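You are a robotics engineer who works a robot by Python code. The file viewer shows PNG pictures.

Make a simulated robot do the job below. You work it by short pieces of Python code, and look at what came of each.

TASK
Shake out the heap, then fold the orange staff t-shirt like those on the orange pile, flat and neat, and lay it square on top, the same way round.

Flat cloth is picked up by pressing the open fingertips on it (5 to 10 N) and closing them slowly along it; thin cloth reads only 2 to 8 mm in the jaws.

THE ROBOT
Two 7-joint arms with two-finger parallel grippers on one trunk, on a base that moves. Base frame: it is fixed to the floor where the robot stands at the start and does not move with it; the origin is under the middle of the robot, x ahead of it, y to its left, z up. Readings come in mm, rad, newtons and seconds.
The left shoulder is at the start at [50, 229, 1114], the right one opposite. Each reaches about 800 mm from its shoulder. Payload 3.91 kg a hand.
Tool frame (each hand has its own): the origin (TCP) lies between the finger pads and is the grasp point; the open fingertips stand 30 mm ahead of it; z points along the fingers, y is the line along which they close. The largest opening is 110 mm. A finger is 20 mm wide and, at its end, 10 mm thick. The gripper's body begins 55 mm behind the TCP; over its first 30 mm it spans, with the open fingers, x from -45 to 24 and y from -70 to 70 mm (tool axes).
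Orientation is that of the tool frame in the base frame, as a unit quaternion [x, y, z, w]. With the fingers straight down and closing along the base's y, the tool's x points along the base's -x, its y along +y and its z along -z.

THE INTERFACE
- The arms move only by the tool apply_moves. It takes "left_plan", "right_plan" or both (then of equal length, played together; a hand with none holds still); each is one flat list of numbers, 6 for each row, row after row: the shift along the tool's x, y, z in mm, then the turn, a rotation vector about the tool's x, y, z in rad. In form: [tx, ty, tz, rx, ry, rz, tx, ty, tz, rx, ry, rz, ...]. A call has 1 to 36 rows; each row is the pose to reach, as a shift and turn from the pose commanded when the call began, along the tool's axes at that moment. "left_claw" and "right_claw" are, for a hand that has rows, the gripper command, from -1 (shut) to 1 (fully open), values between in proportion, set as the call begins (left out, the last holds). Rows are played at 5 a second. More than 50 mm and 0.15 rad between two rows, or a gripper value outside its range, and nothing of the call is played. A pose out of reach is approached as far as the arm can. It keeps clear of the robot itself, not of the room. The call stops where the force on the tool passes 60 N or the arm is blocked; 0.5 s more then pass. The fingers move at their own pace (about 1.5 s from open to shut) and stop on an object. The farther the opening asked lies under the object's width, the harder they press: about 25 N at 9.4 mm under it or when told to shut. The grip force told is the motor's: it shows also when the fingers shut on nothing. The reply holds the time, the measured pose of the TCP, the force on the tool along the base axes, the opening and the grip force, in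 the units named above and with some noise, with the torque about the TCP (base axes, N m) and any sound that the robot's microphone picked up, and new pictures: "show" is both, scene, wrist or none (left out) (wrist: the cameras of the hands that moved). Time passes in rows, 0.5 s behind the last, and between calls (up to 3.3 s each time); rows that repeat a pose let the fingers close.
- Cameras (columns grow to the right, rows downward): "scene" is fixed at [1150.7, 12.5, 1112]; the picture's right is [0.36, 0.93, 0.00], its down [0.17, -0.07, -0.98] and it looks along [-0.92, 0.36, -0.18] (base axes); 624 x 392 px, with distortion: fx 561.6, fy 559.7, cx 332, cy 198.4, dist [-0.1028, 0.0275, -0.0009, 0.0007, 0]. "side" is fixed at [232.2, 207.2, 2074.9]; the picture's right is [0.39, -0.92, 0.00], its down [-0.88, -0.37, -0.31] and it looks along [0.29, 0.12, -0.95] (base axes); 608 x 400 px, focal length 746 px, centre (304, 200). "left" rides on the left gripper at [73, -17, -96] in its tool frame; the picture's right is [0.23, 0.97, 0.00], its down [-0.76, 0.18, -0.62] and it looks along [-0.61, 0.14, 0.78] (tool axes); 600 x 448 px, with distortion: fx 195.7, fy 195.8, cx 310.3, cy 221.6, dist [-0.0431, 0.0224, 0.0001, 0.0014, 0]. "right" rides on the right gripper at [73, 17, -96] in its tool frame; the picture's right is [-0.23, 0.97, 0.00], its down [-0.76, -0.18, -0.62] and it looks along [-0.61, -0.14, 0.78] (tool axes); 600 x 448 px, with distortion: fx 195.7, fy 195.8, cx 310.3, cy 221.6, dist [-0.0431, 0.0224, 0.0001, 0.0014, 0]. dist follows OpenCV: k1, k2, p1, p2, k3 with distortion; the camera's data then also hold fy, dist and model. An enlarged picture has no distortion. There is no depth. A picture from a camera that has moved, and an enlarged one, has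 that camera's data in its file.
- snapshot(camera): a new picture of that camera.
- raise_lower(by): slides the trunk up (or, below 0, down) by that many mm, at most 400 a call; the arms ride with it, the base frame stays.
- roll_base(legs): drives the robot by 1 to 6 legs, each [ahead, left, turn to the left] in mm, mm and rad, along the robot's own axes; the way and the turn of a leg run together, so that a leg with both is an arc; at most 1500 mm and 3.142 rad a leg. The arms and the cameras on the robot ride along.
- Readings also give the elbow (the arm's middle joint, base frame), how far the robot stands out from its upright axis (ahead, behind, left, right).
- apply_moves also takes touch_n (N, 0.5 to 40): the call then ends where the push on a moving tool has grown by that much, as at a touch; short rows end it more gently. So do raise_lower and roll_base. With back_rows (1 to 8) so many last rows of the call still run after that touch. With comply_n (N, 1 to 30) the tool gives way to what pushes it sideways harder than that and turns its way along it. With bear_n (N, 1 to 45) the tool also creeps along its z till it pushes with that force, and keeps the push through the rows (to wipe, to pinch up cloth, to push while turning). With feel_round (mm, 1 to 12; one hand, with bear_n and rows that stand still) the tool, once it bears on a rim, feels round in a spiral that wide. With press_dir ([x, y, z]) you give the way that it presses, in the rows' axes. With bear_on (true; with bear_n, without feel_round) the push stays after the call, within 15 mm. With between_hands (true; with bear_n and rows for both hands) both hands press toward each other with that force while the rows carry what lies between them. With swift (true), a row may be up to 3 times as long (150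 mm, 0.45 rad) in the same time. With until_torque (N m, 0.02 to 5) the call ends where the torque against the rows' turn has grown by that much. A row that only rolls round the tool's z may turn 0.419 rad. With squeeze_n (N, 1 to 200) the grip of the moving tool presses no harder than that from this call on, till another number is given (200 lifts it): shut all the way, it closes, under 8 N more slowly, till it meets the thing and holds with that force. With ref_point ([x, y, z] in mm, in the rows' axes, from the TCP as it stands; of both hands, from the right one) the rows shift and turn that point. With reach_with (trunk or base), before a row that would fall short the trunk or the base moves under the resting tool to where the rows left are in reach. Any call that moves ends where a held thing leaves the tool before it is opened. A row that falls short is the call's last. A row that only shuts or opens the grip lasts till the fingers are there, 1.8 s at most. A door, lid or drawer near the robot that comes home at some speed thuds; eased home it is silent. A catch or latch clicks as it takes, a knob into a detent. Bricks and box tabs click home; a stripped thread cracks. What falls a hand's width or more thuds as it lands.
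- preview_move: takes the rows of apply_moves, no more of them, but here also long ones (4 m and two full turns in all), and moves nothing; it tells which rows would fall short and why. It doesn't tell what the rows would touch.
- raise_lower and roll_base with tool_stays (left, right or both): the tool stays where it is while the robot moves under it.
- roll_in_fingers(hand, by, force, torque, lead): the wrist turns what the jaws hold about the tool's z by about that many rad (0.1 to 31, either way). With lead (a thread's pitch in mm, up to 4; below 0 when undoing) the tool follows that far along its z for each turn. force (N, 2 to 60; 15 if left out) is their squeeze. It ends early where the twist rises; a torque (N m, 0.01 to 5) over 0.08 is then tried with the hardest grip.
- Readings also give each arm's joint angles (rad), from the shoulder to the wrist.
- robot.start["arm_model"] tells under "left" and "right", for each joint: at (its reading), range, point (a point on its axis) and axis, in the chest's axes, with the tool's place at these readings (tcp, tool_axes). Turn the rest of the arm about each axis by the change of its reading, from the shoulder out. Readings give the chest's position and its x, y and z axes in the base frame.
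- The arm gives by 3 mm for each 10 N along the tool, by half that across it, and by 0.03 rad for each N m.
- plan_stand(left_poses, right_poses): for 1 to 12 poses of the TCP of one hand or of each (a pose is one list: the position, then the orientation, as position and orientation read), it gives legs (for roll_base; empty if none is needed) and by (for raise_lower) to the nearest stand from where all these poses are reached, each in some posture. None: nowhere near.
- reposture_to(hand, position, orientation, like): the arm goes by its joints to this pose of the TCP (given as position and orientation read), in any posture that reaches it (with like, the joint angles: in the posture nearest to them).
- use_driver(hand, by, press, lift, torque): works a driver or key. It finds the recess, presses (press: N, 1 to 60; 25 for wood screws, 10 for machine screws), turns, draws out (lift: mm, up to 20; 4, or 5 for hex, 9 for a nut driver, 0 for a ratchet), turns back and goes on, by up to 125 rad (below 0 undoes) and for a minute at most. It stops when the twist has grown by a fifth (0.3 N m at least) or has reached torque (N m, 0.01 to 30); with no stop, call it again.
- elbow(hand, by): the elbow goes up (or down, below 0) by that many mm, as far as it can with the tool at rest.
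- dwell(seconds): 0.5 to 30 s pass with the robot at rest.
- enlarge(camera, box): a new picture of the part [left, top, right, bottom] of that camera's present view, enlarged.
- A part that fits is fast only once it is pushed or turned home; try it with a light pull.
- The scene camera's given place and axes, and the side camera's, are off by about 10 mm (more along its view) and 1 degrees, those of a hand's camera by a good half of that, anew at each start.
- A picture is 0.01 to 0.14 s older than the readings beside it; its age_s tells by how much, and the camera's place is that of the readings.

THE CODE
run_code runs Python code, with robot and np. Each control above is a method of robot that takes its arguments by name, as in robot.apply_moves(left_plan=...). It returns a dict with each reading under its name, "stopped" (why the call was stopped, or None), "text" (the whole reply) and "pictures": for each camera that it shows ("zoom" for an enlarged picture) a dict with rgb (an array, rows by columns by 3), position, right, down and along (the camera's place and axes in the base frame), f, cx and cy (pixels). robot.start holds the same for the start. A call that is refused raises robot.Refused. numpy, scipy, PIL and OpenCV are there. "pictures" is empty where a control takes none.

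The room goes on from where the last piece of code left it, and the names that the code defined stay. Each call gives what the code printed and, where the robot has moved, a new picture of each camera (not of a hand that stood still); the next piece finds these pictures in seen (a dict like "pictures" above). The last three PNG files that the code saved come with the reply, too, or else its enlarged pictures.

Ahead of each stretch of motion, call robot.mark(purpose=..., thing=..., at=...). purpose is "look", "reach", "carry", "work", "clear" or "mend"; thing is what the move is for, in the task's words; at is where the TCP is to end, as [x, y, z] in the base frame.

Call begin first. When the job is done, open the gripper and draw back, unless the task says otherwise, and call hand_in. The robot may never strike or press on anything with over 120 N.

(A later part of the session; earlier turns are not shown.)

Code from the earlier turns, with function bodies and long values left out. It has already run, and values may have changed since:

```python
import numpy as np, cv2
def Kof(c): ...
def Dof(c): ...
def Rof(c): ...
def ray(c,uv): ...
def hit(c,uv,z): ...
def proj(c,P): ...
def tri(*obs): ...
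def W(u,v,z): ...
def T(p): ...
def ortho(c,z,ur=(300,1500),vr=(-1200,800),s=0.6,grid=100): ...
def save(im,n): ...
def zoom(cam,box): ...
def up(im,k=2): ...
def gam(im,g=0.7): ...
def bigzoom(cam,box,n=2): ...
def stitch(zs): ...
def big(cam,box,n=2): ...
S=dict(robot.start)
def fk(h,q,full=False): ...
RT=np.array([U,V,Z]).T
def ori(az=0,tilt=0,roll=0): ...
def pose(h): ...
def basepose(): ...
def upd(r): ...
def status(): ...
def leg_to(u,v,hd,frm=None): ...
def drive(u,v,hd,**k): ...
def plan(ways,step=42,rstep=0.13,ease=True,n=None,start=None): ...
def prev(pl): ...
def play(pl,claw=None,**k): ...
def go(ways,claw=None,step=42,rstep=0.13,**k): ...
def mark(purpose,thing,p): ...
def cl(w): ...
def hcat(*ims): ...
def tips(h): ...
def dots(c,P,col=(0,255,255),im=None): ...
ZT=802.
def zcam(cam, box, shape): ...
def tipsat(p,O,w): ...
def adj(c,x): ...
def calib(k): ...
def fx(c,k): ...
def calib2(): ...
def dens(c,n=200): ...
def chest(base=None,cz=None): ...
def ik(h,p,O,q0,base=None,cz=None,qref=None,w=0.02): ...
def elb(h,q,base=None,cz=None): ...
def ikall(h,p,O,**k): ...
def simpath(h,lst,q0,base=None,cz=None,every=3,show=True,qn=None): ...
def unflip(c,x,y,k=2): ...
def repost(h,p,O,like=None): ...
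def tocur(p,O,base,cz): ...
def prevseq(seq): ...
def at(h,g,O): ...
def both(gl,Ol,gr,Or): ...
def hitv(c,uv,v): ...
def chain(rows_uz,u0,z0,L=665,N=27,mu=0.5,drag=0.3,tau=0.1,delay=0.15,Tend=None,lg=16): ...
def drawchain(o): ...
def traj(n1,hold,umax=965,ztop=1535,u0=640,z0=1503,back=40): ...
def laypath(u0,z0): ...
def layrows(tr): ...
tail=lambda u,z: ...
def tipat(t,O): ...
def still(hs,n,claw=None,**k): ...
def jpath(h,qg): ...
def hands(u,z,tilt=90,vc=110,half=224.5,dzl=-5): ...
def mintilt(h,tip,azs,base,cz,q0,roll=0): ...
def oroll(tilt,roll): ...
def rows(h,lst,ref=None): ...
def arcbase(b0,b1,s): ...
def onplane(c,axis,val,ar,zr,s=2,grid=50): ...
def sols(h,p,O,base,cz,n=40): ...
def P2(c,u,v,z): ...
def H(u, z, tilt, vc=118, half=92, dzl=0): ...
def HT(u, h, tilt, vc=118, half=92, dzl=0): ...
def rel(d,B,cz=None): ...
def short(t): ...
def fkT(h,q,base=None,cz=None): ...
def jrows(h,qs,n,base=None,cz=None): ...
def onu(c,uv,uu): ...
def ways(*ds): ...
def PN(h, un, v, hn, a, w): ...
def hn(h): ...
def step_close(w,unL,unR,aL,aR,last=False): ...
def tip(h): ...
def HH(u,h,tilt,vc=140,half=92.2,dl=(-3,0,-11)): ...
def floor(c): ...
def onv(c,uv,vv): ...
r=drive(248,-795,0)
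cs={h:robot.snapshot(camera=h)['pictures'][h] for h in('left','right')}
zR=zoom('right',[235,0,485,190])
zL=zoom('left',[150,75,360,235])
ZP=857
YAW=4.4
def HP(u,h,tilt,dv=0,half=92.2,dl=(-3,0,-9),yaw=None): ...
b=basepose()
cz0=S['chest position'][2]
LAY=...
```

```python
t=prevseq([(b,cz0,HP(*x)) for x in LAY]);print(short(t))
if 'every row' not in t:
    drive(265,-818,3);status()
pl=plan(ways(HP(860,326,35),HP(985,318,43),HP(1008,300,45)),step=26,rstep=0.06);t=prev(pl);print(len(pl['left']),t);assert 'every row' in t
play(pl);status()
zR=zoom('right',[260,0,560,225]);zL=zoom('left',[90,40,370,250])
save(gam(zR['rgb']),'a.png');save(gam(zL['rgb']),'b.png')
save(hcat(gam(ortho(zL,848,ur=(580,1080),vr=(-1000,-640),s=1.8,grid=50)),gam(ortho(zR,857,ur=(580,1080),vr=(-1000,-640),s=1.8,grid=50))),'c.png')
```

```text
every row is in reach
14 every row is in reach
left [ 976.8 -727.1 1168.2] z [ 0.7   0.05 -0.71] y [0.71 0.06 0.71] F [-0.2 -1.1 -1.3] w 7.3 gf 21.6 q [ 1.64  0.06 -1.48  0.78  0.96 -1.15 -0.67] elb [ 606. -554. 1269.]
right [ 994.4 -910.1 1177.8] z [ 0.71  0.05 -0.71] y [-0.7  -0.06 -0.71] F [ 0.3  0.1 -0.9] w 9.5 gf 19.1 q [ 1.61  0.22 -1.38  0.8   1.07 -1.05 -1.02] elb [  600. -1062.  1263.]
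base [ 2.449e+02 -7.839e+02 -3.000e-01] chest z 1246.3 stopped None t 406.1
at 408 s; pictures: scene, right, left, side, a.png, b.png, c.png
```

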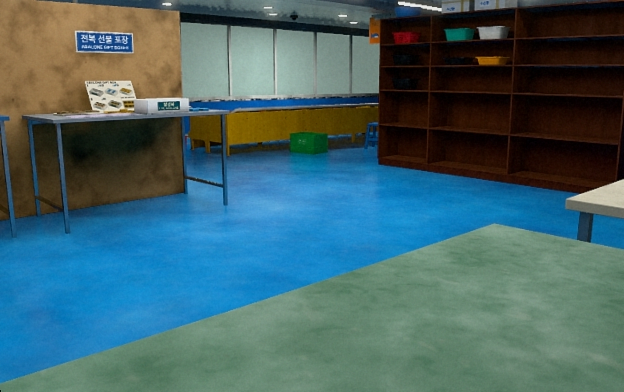

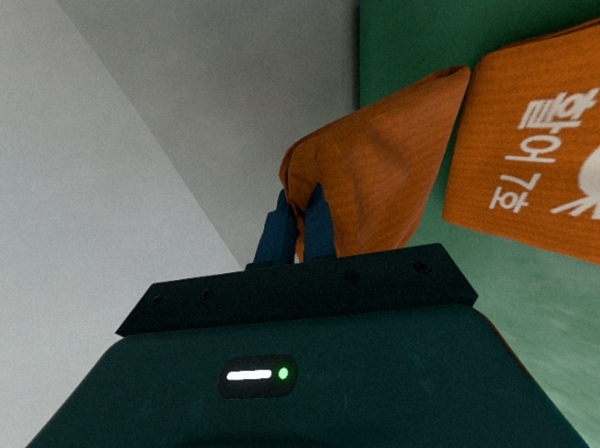

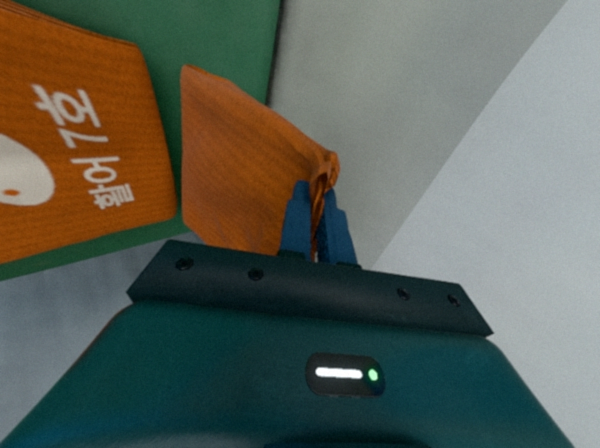

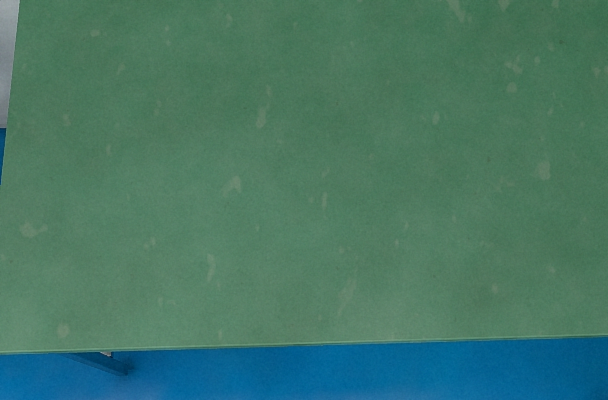

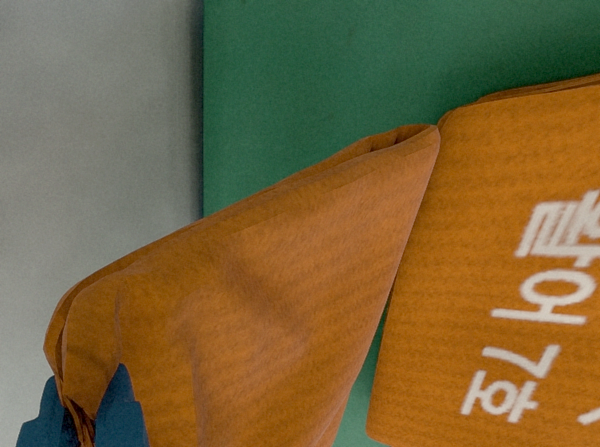

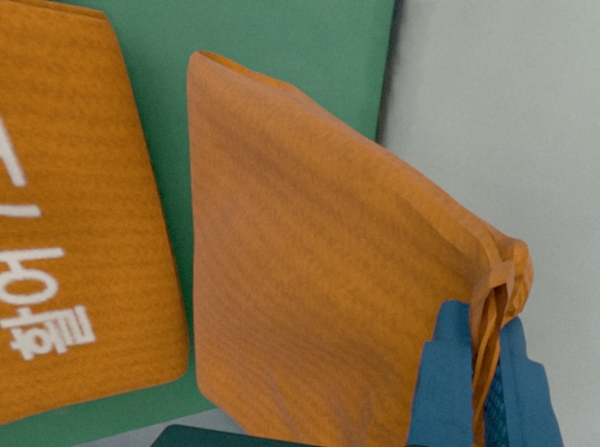

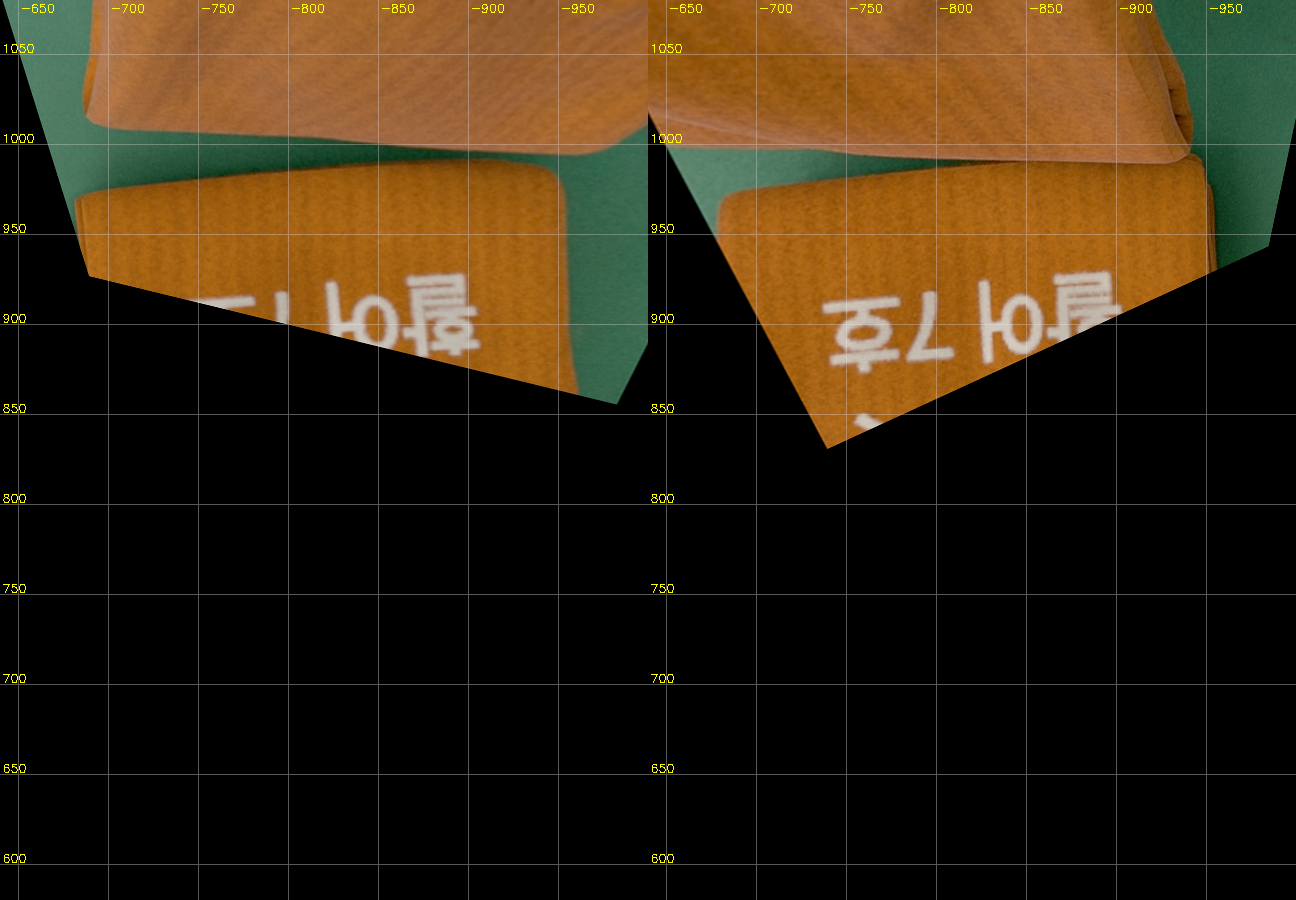

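```python
LAY=[(1018,284,46),(1014,266,47),(950,243,48),(888,196,52),(828,140,57)]
pl=plan(ways(*[HP(*x,dv=2) for x in LAY]),step=18,rstep=0.06);t=prev(pl);print(len(pl['left']),t);assert 'every row' in t
play(pl);status()
cs={h:robot.snapshot(camera=h)['pictures'][h] for h in('left','right')}
zR=zoom('right',[240,0,600,270]);zL=zoom('left',[60,0,400,255])
save(gam(zR['rgb']),'a.png');save(gam(zL['rgb']),'b.png')
```

```text
17 every row is in reach
left [ 793.6 -738.4 1004.9] z [ 0.84  0.06 -0.54] y [0.54 0.04 0.84] F [-0.1 -0.9 -0.8] w 7.3 gf 21.7 q [ 1.36  0.36 -1.78  1.78  0.31 -1.43  0.18] elb [ 587. -463. 1181.]
right [ 809.7 -921.6 1013.6] z [ 0.84  0.06 -0.55] y [-0.54 -0.04 -0.84] F [ 0.2  0.2 -0.9] w 9.5 gf 18.6 q [ 1.23  0.72 -1.58  1.9   0.26 -1.12 -0.13] elb [  523. -1202.  1164.]
base [ 2.449e+02 -7.839e+02 -3.000e-01] chest z 1246.4 stopped None t 412.4
at 415 s; pictures: scene, right, left, side, a.png, b.png
```

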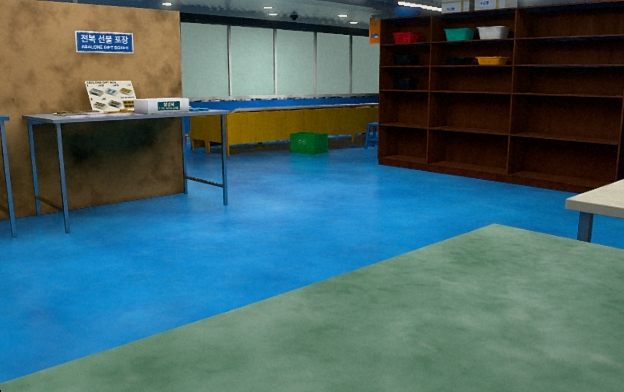

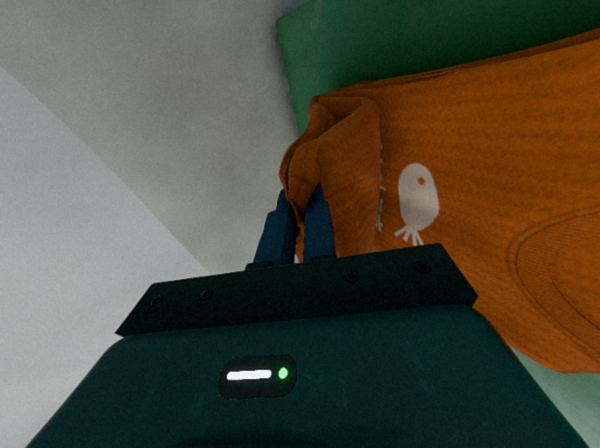

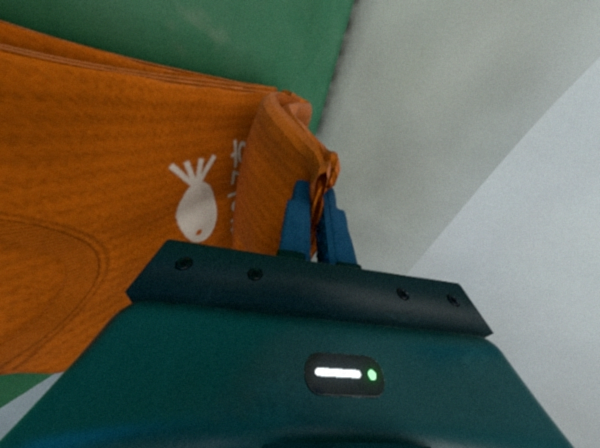

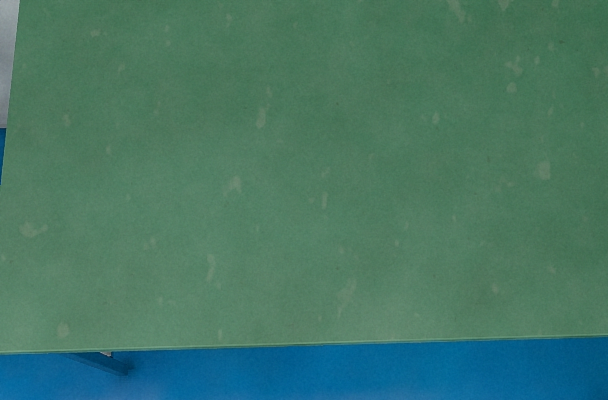

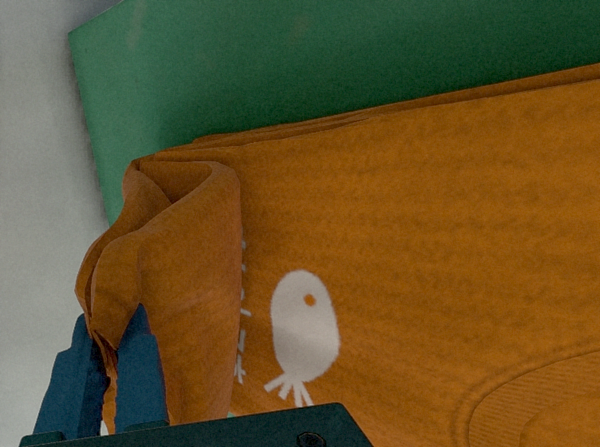

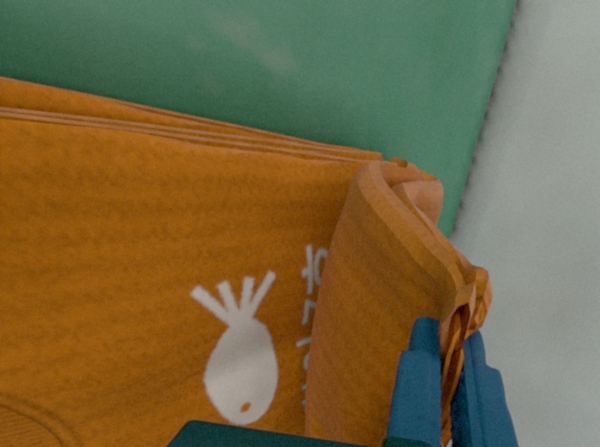

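```python
LAY=[(772,86,63),(738,54,68),(724,42,70)]
pl=plan(ways(*[HP(*x,dv=2) for x in LAY]),step=16,rstep=0.06);t=prev(pl);print(len(pl['left']),t);assert 'every row' in t
play(pl);status()
zR=zoom('right',[260,40,560,265]);zL=zoom('left',[90,40,370,250])
save(gam(zR['rgb']),'a.png');save(gam(zL['rgb']),'b.png')
print(T(zL['position']),T(zR['position']))
save(hcat(gam(ortho(zL,858,ur=(600,1080),vr=(-860,-640),s=1.8,grid=50)),gam(ortho(zR,867,ur=(600,1080),vr=(-1010,-790),s=1.8,grid=50))),'c.png')
```

```text
11 every row is in reach
left [ 686.7 -747.6  900.3] z [ 0.94  0.08 -0.34] y [0.34 0.03 0.94] F [ 0.2 -0.8 -1.3] w 7.3 gf 22.1 q [ 1.09  0.24 -2.06  1.8  -0.2  -1.73  0.51] elb [ 563. -497. 1095.]
right [ 702.8 -931.   909.4] z [ 0.94  0.07 -0.34] y [-0.34 -0.03 -0.94] F [ 0.9  0.3 -0.7] w 9.5 gf 18.6 q [ 0.84  0.78 -1.74  2.   -0.53 -1.23  0.25] elb [  464. -1216.  1088.]
base [ 2.449e+02 -7.839e+02 -3.000e-01] chest z 1245.8 stopped None t 422.4
[ 585.93915219 -682.62349061  917.        ] [  612.78994598 -1010.50044142   926.5       ]
at 423 s; pictures: scene, right, left, side, a.png, b.png, c.png
```

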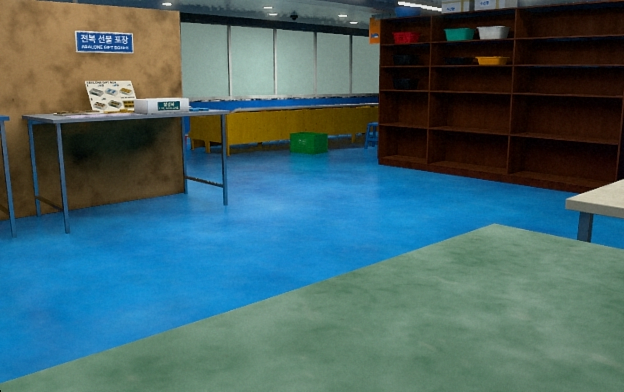

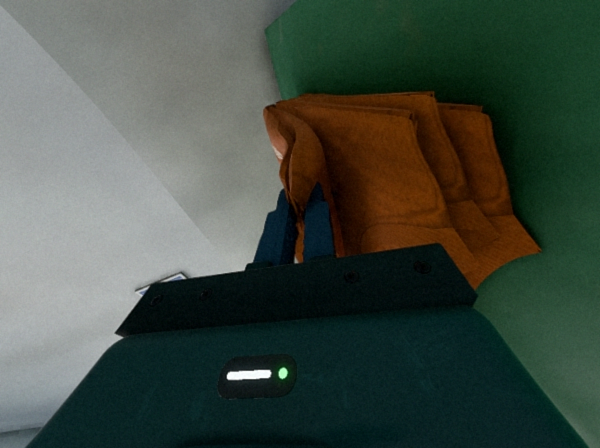

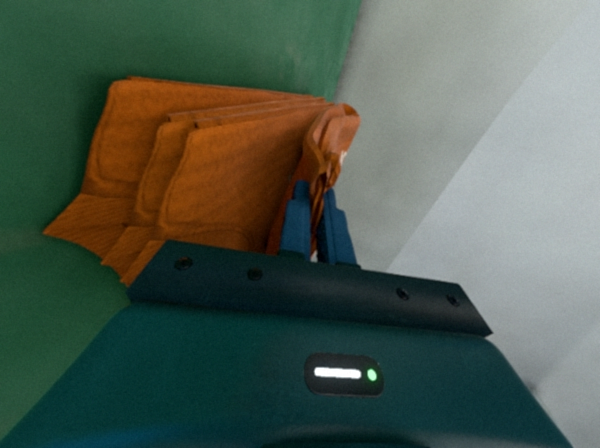

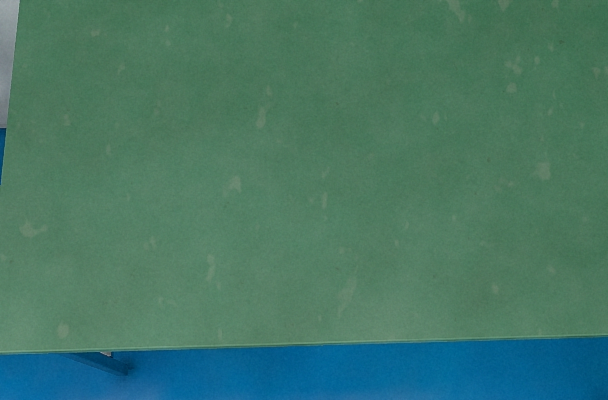

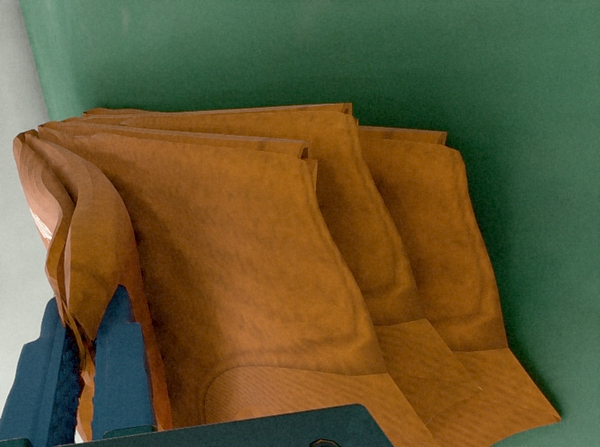

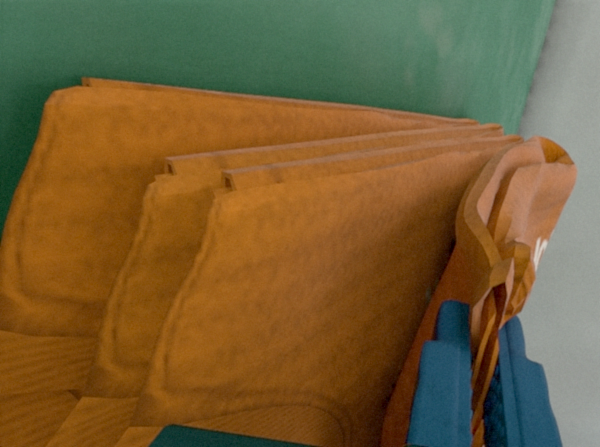

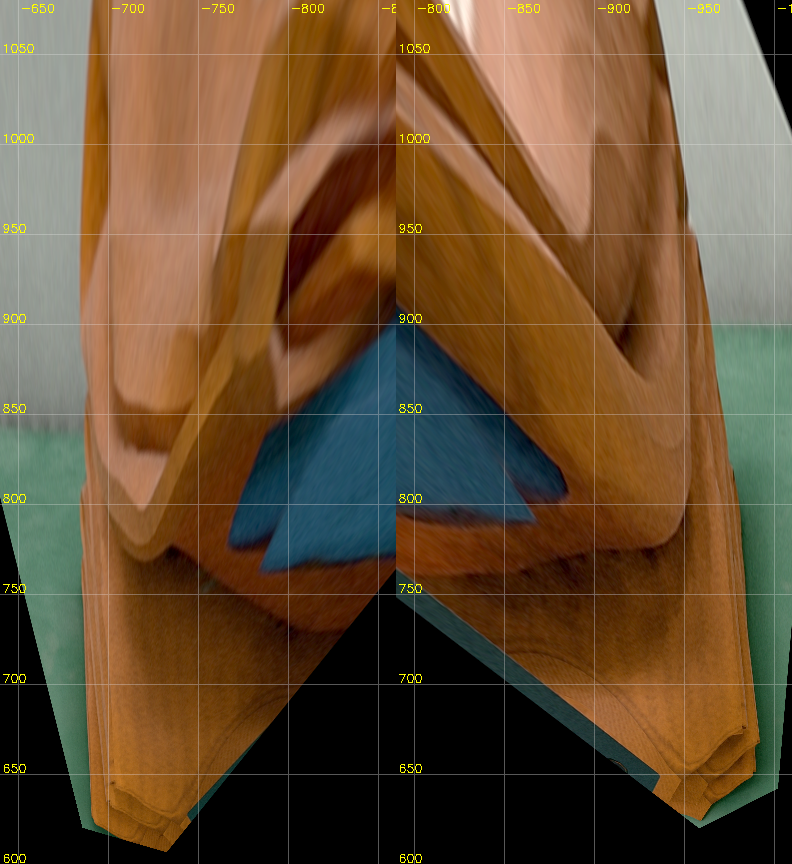

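```python
zR=zoom('right',[255,80,335,140]);zL=zoom('left',[295,80,375,140])
def mk(c,pts):
    im=gam(c['rgb']).copy()
    for p,col in pts:
        q=proj(c,W(*p));cv2.drawMarker(im,(int(q[0]),int(q[1])),col,cv2.MARKER_CROSS,12,1)
    return im
save(mk(zR,[((991,-948,857),(0,255,255)),((991,-948,870),(255,255,0)),((1011,-946,870),(255,0,255)),((900,-957,857),(0,255,255)),((800,-967,857),(0,255,255))]),'a.png')
save(mk(zL,[((973,-686,848),(0,255,255)),((973,-686,861),(255,255,0)),((993,-684,861),(255,0,255)),((900,-693,848),(0,255,255)),((800,-701,848),(0,255,255))]),'b.png')
```

```text
at 423 s; pictures: a.png, b.png
```

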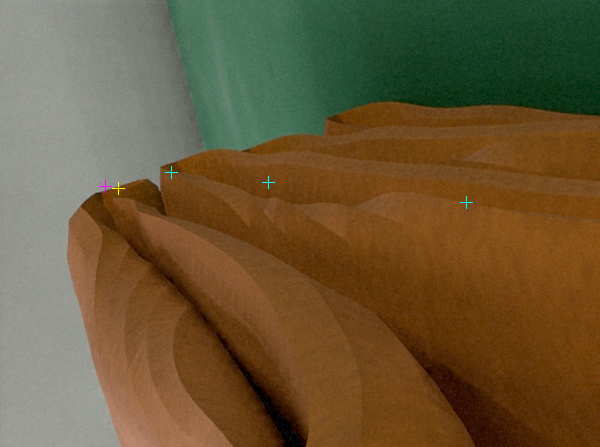

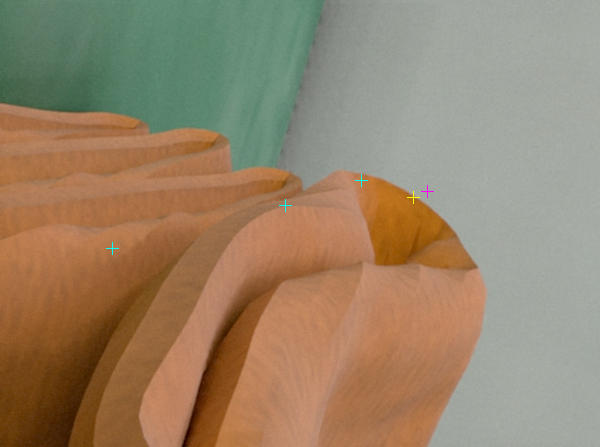

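```python
DL2=(-3,0,-13)
pl=plan(ways(HP(712,33,71,dv=2,dl=DL2),HP(703,28,72,dv=2,dl=DL2)),step=6,rstep=0.03);t=prev(pl);print(len(pl['left']),t);assert 'every row' in t
play(pl,touch_n=4);status()
zR=zoom('right',[250,75,370,165]);zL=zoom('left',[265,80,385,170])
save(mk(zR,[((991,-948,857),(0,255,255)),((900,-957,857),(0,255,255)),((800,-967,857),(0,255,255))]),'a.png')
save(mk(zL,[((973,-686,833),(0,255,255)),((900,-693,835),(0,255,255)),((800,-701,838),(0,255,255))]),'b.png')
```

```text
6 every row is in reach
left [ 664.7 -748.3  881.5] z [ 0.95  0.07 -0.31] y [0.31 0.02 0.95] F [ 0.3 -1.  -0.6] w 7.3 gf 21.5 q [ 1.03  0.22 -2.11  1.78 -0.27 -1.77  0.54] elb [ 553. -504. 1078.]
right [ 681.6 -933.1  893.6] z [ 0.95  0.07 -0.31] y [-0.31 -0.02 -0.95] F [ 0.8  0.3 -0.8] w 9.2 gf 19.3 q [ 0.77  0.79 -1.76  1.99 -0.66 -1.27  0.31] elb [  452. -1216.  1076.]
base [ 2.449e+02 -7.839e+02 -3.000e-01] chest z 1245.8 stopped None t 424.5
at 425 s; pictures: scene, right, left, side, a.png, b.png
```

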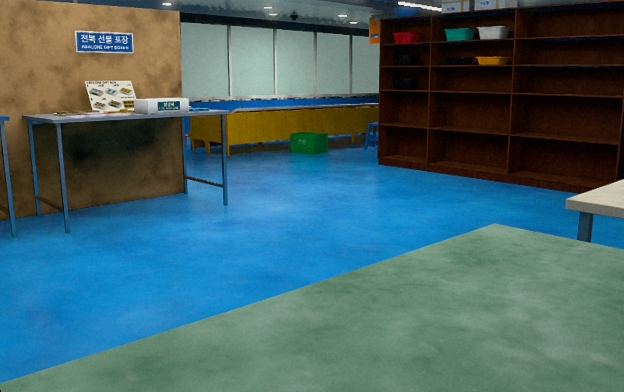

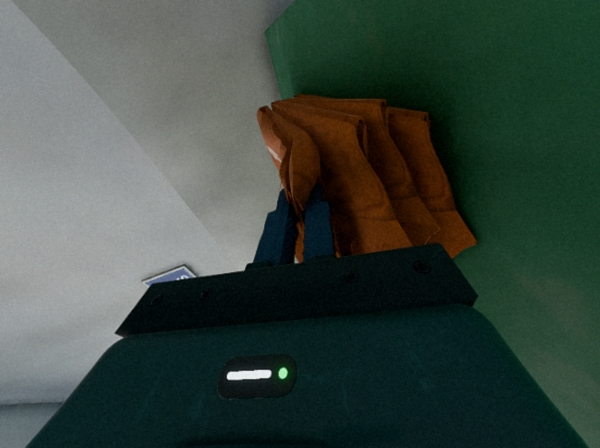

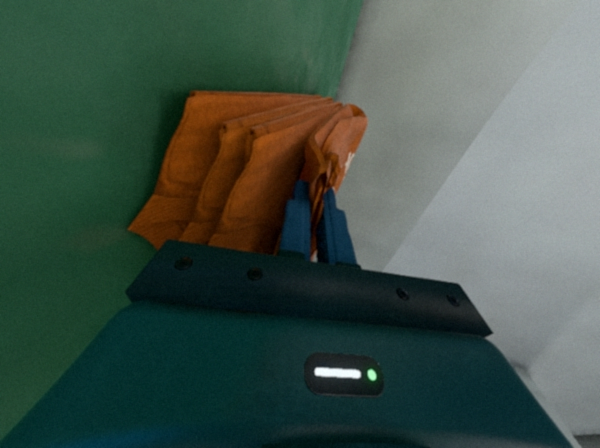

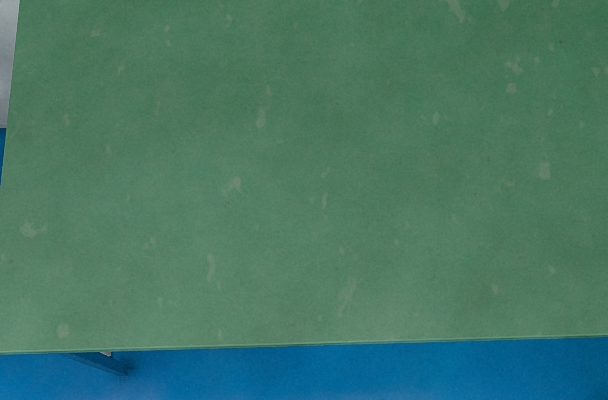

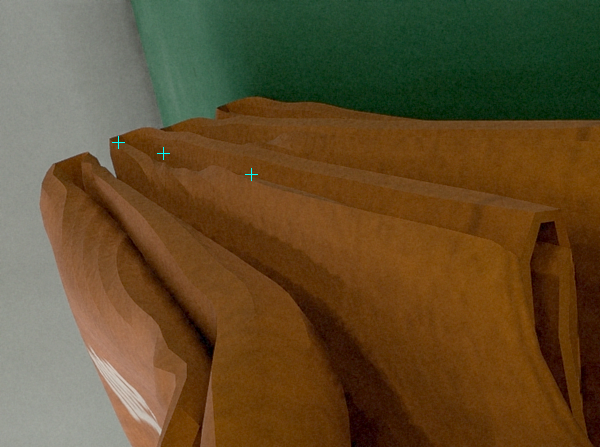

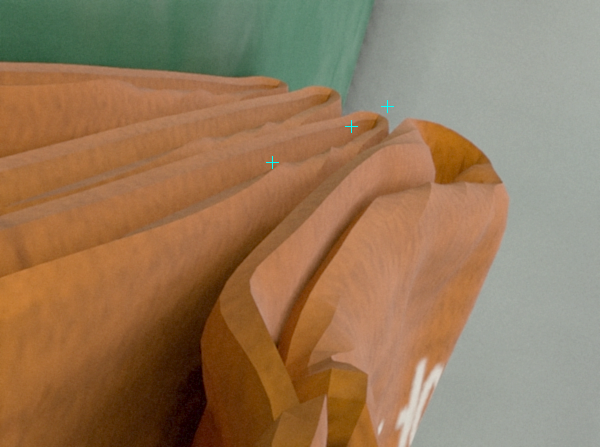

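```python
zR=zoom('right',[270,95,410,235]);zL=zoom('left',[205,100,345,240])
Rp=[((678,-980,857),(0,255,255)),((634,-920,857),(0,255,255)),((720,-975,857),(0,255,255))]
Lp=[((649,-712,844),(0,255,255)),((618,-779,844),(0,255,255)),((700,-708,844),(0,255,255))]
for h,P in(('right',Rp),('left',Lp)):
    p,O=pose(h);t_=tip(h);P+= [(tuple(t_),(255,0,255)),(tuple(t_+39*O[:,0]),(255,255,0))]
save(mk(zR,Rp),'a.png');save(mk(zL,Lp),'b.png');print(tip('left'),tip('right'))
```

```text
[ 693.19174751 -746.33990833  872.23658538] [ 710.06739146 -930.87215853  884.39142857]
at 425 s; pictures: a.png, b.png
```

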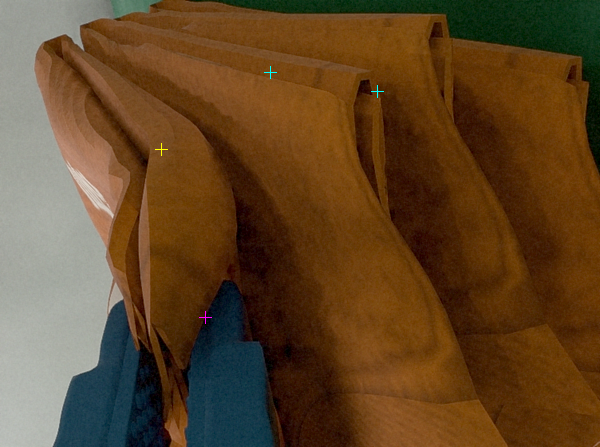

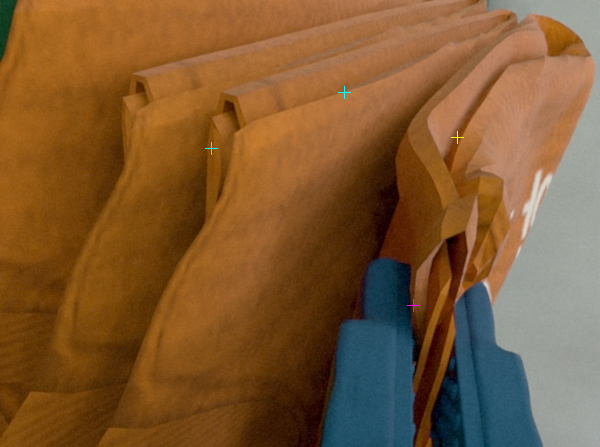

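```python
op=[HP(703,h_,72,dv=2,dl=DL2) for h_ in(30,34,36,36)]
pw=plan(ways(HP(670,36,72,dv=2,dl=DL2),HP(632,40,70,dv=2,dl=DL2)),step=12,start=op[-1])
pl={h:[d[h] for d in op]+pw[h] for h in pw}
t=prev(pl);print(len(pl['left']),t);assert 'every row' in t
mark('clear','folded orange staff t-shirt',pl['right'][-1][0])
play(pl,claw={'left':cl(34),'right':cl(36)});status()
zR=zoom('right',[220,70,440,235]);zL=zoom('left',[180,70,400,235])
save(gam(zR['rgb']),'a.png');save(gam(zL['rgb']),'b.png')
```

```text
11 every row is in reach
left [ 593.6 -755.5  894.4] z [ 0.94  0.07 -0.34] y [0.34 0.03 0.94] F [-0.  -0.8 -0.6] w 34.3 gf 0.1 q [ 0.84  0.24 -2.01  1.94 -0.44 -1.93  0.37] elb [ 518. -496. 1035.]
right [ 611.2 -938.1  907.8] z [ 0.94  0.07 -0.34] y [-0.34 -0.02 -0.94] F [ 0.3  0.1 -0.6] w 36.2 gf 0.0 q [ 0.71  0.86 -1.84  2.2  -0.73 -1.42  0.27] elb [  429. -1234.  1078.]
base [ 2.449e+02 -7.839e+02 -3.000e-01] chest z 1245.6 stopped None t 427.5
at 428 s; pictures: scene, right, left, side, a.png, b.png
```

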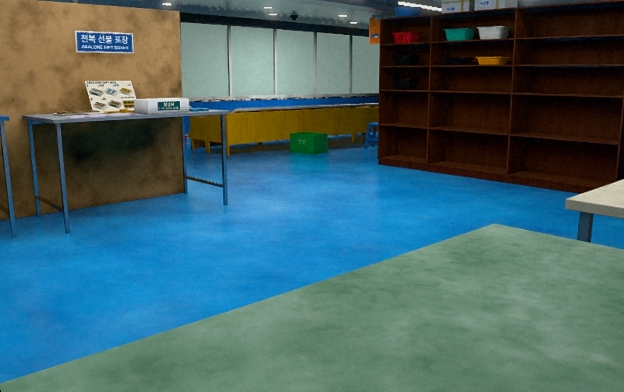

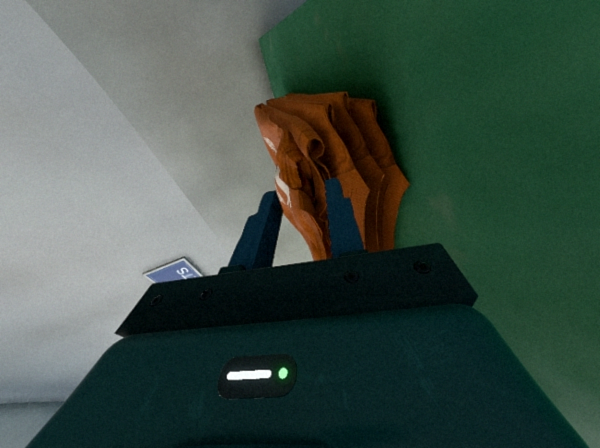

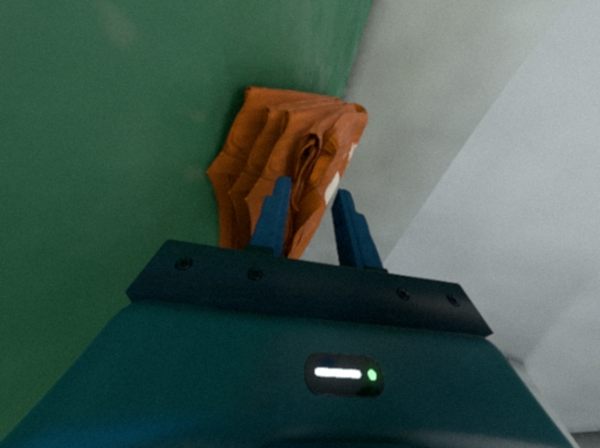

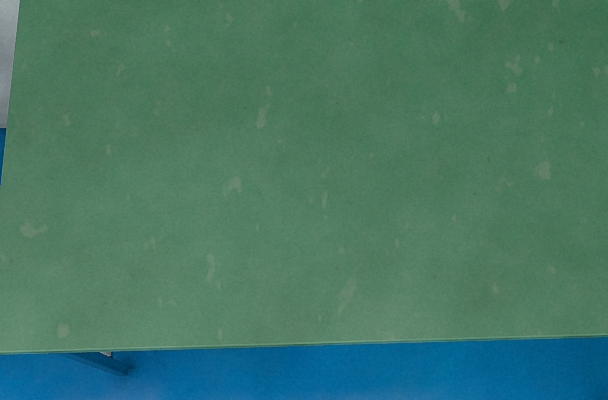

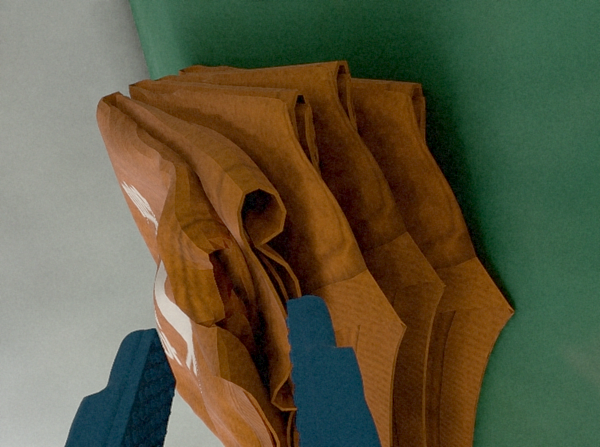

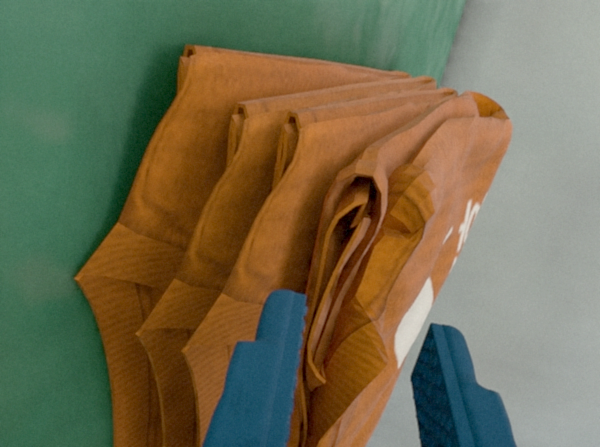

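```python
pl=plan(ways(HP(640,85,58,dv=2,dl=DL2),HP(720,150,25,dv=2,half=100,dl=DL2)),step=30,rstep=0.12)
t=prev(pl);print(len(pl['left']),t);assert 'every row' in t
mark('reach','collar of the orange staff t-shirt',pl['right'][-1][0])
play(pl);status()
cs={h:robot.snapshot(camera=h)['pictures'][h] for h in('left','right')}
zR=zoom('right',[230,0,560,245]);zL=zoom('left',[80,20,390,250])
save(gam(zR['rgb']),'a.png');save(gam(zL['rgb']),'b.png')
save(hcat(gam(ortho(cs['left'],885-13,ur=(580,1040),vr=(-1010,-650),s=1.8,grid=50)),gam(ortho(cs['right'],885,ur=(580,1040),vr=(-1010,-650),s=1.8,grid=50))),'c.png')
```

```text
8 every row is in reach
left [ 696.8 -738.7 1020.9] z [ 0.42  0.04 -0.91] y [0.9  0.07 0.42] F [-0.1 -0.5 -0.3] w 34.3 gf 0.1 q [ 1.1   0.37 -1.24  1.94  0.75 -1.81 -0.16] elb [ 563. -460. 1118.]
right [ 715.6 -938.5 1034.8] z [ 0.41  0.03 -0.91] y [-0.91 -0.07 -0.42] F [-0.1  0.2 -0.6] w 36.2 gf 0.0 q [ 1.28  0.79 -1.36  2.05  1.   -1.48 -0.43] elb [  515. -1219.  1184.]
base [ 2.449e+02 -7.839e+02 -3.000e-01] chest z 1246.7 stopped None t 430.0
at 430 s; pictures: scene, right, left, side, a.png, b.png, c.png
```

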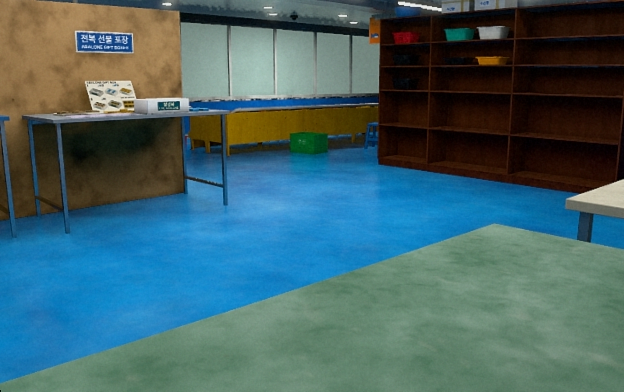

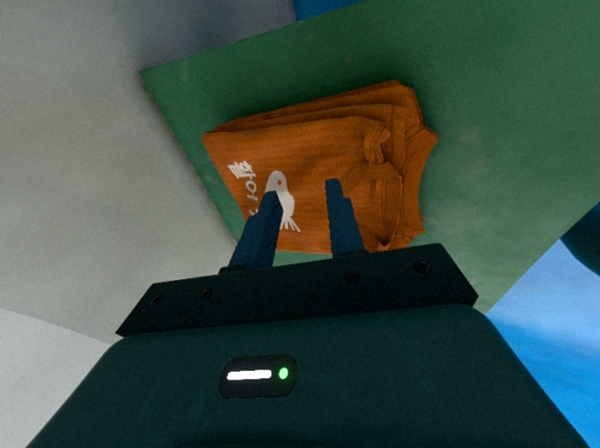

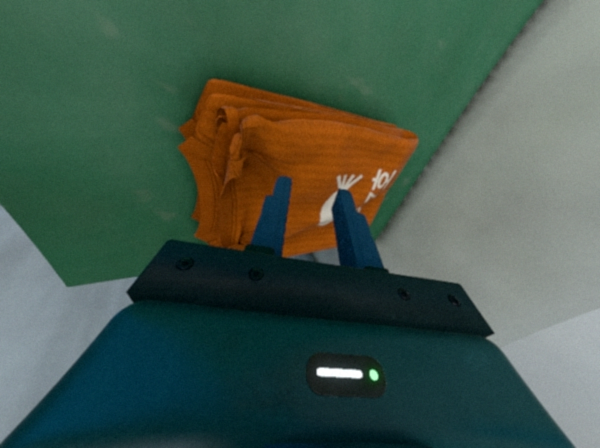

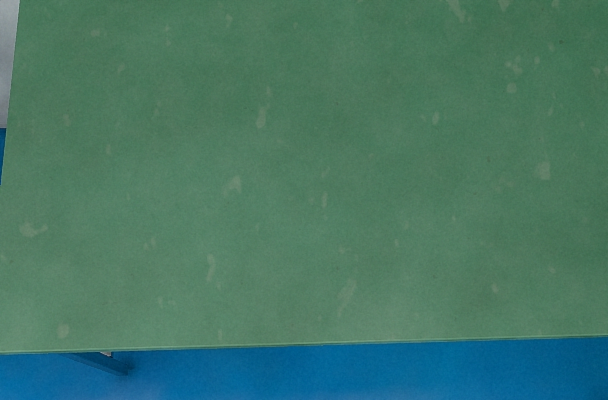

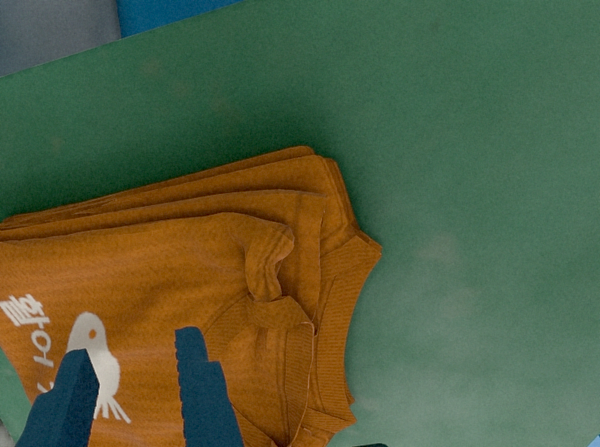

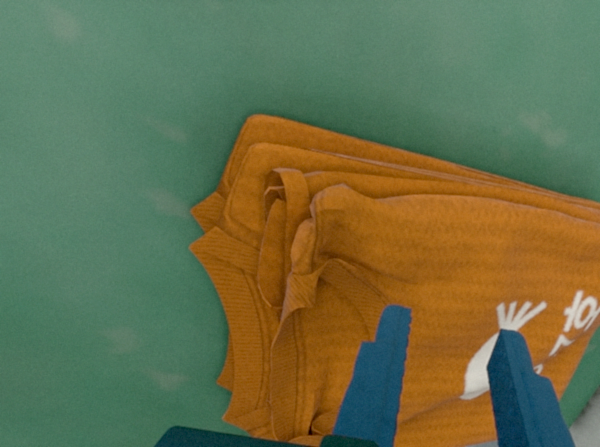

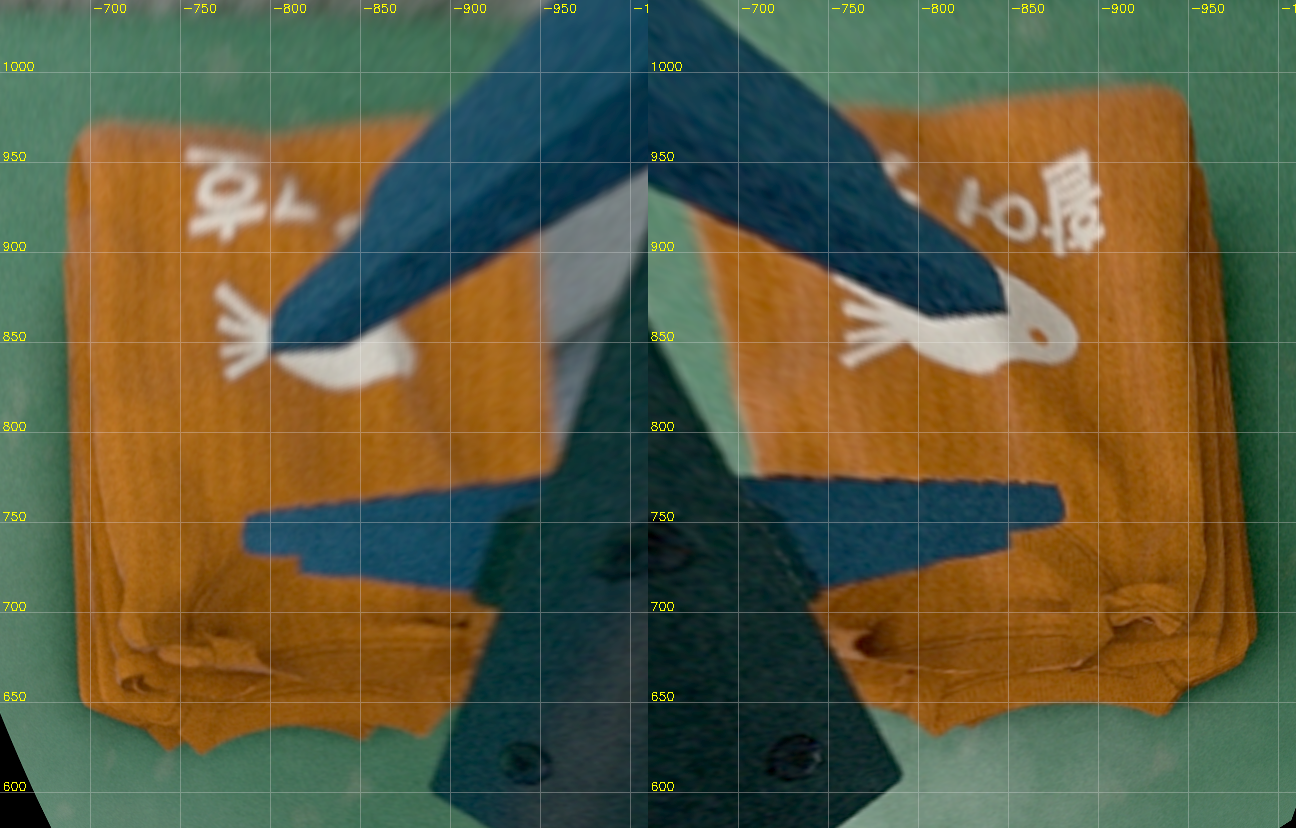

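```python
zR=zoom('right',[335,100,445,200]);zL=zoom('left',[175,95,285,205])
save(gam(zR['rgb']),'a.png');save(gam(zL['rgb']),'b.png')
zR2=zoom('right',[335,90,455,260]);zL2=zoom('left',[170,90,290,260])
save(hcat(gam(ortho(zL2,885-13,ur=(610,770),vr=(-850,-690),s=4,grid=20)),gam(ortho(zR2,885,ur=(610,770),vr=(-990,-830),s=4,grid=20))),'c.png')
print(T(zL['position']),T(zR['position']))
```

```text
[ 636.01676673 -670.75030559 1100.5       ] [  665.63607743 -1015.03656211  1115.2       ]
at 430 s; pictures: a.png, b.png, c.png
```

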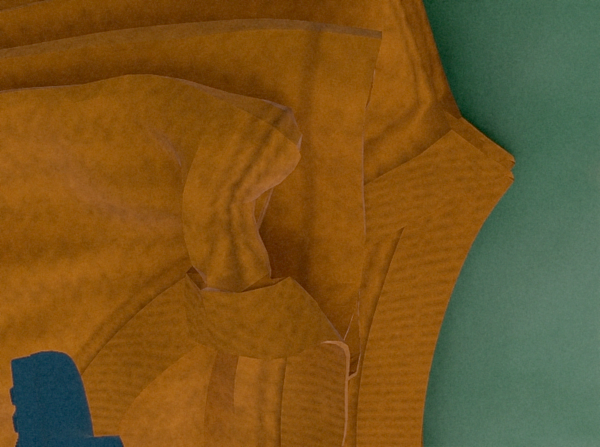

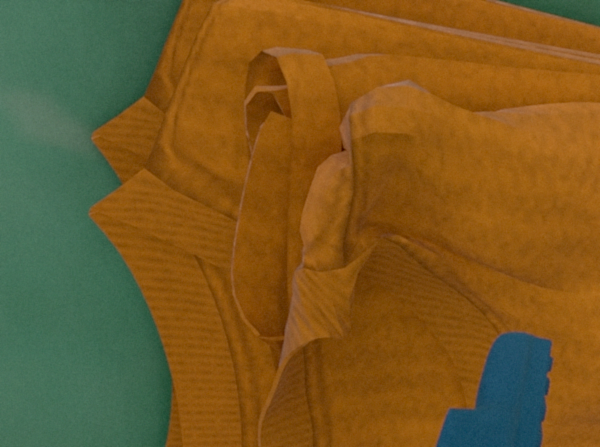

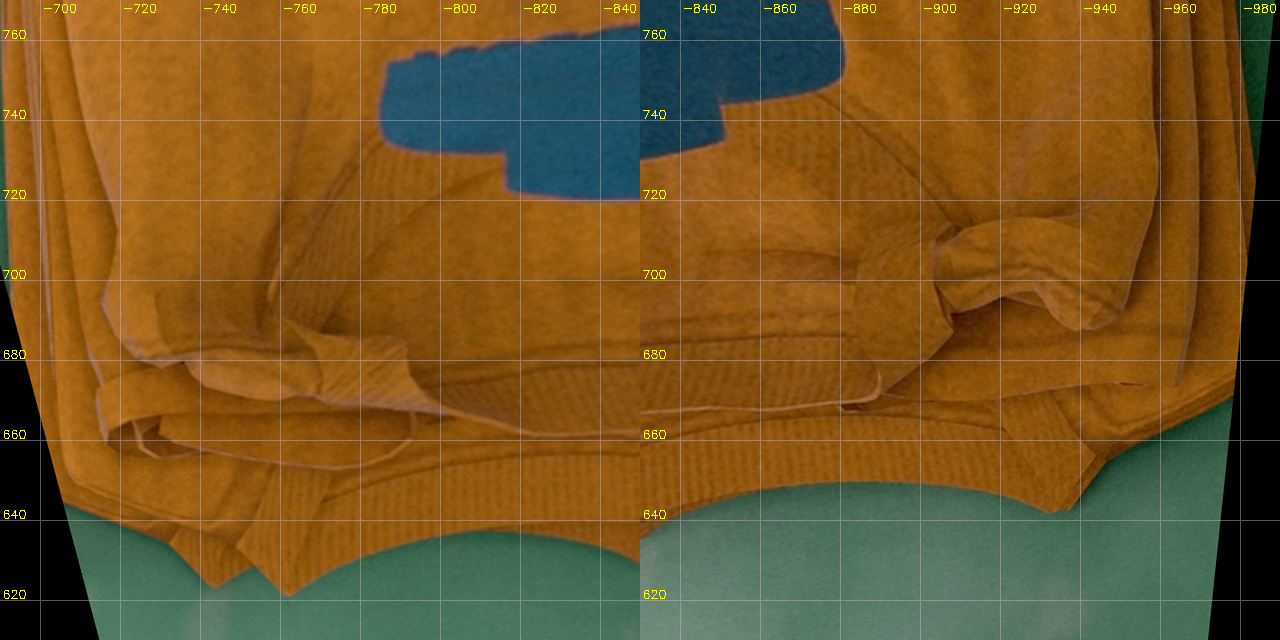

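```python
zRl=zoom('right',[360,205,420,255]);zLr=zoom('left',[200,205,270,255])
save(gam(zRl['rgb']),'a.png');save(gam(zLr['rgb']),'b.png')
def epi(cA,uv,cB,zs,offA=0,offB=0):
    p0=T(cA['position']);d=RT.T@ray(cA,uv)[0];out=[]
    for z in zs:
        P=p0+d*((z+offA-p0[2])/d[2]);Q=P.copy();Q[2]=z+offB
        out.append((z,P[:2].round().astype(int).tolist(),proj(cB,W(*Q)).round().astype(int).tolist()))
    return out
for n,uv in[('L neck pt',(347,333)),('L seam end',(303,268)),('L collar foot',(385,237)),('L corner',(412,82)),('pile L neck',(88,212))]: print(n,epi(zL,uv,zRl,(857,875,890,905),-13,0))
for n,uv in[('R neck pt',(205,345)),('R seam end',(288,278)),('R collar foot',(190,275)),('R collar edge',(345,345)),('pile R neck',(514,178))]: print(n,epi(zR,uv,zLr,(857,875,890,905),0,-13))
```

```text
L neck pt [(857, [692, -804], [225, 87]), (875, [688, -795], [227, 194]), (890, [684, -787], [229, 287]), (905, [681, -779], [231, 384])]
L seam end [(857, [676, -782], [304, 191]), (875, [673, -775], [302, 291]), (890, [671, -768], [301, 377]), (905, [668, -762], [300, 468])]
L collar foot [(857, [700, -769], [164, 222]), (875, [696, -762], [169, 315]), (890, [692, -756], [173, 397]), (905, [688, -750], [177, 482])]
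L corner [(857, [703, -721], [142, 381]), (875, [698, -718], [147, 460]), (890, [694, -715], [152, 530]), (905, [690, -712], [157, 603])]
pile L neck [(857, [619, -773], [642, 283]), (875, [620, -766], [624, 384]), (890, [621, -760], [608, 471]), (905, [622, -754], [592, 561])]
R neck pt [(857, [713, -871], [437, 87]), (875, [710, -881], [432, 187]), (890, [707, -889], [429, 274]), (905, [705, -898], [425, 365])]
R seam end [(857, [690, -895], [300, 185]), (875, [688, -903], [302, 280]), (890, [687, -910], [304, 363]), (905, [686, -917], [306, 450])]
R collar foot [(857, [719, -895], [449, 179]), (875, [715, -903], [444, 270]), (890, [712, -910], [440, 350]), (905, [709, -917], [436, 434])]
R collar edge [(857, [672, -874], [203, 104]), (875, [671, -883], [210, 209]), (890, [671, -892], [216, 300]), (905, [671, -900], [223, 395])]
pile R neck [(857, [639, -923], [3, 312]), (875, [641, -929], [19, 404]), (890, [642, -935], [34, 484]), (905, [644, -940], [49, 567])]
at 430 s; pictures: a.png, b.png
```

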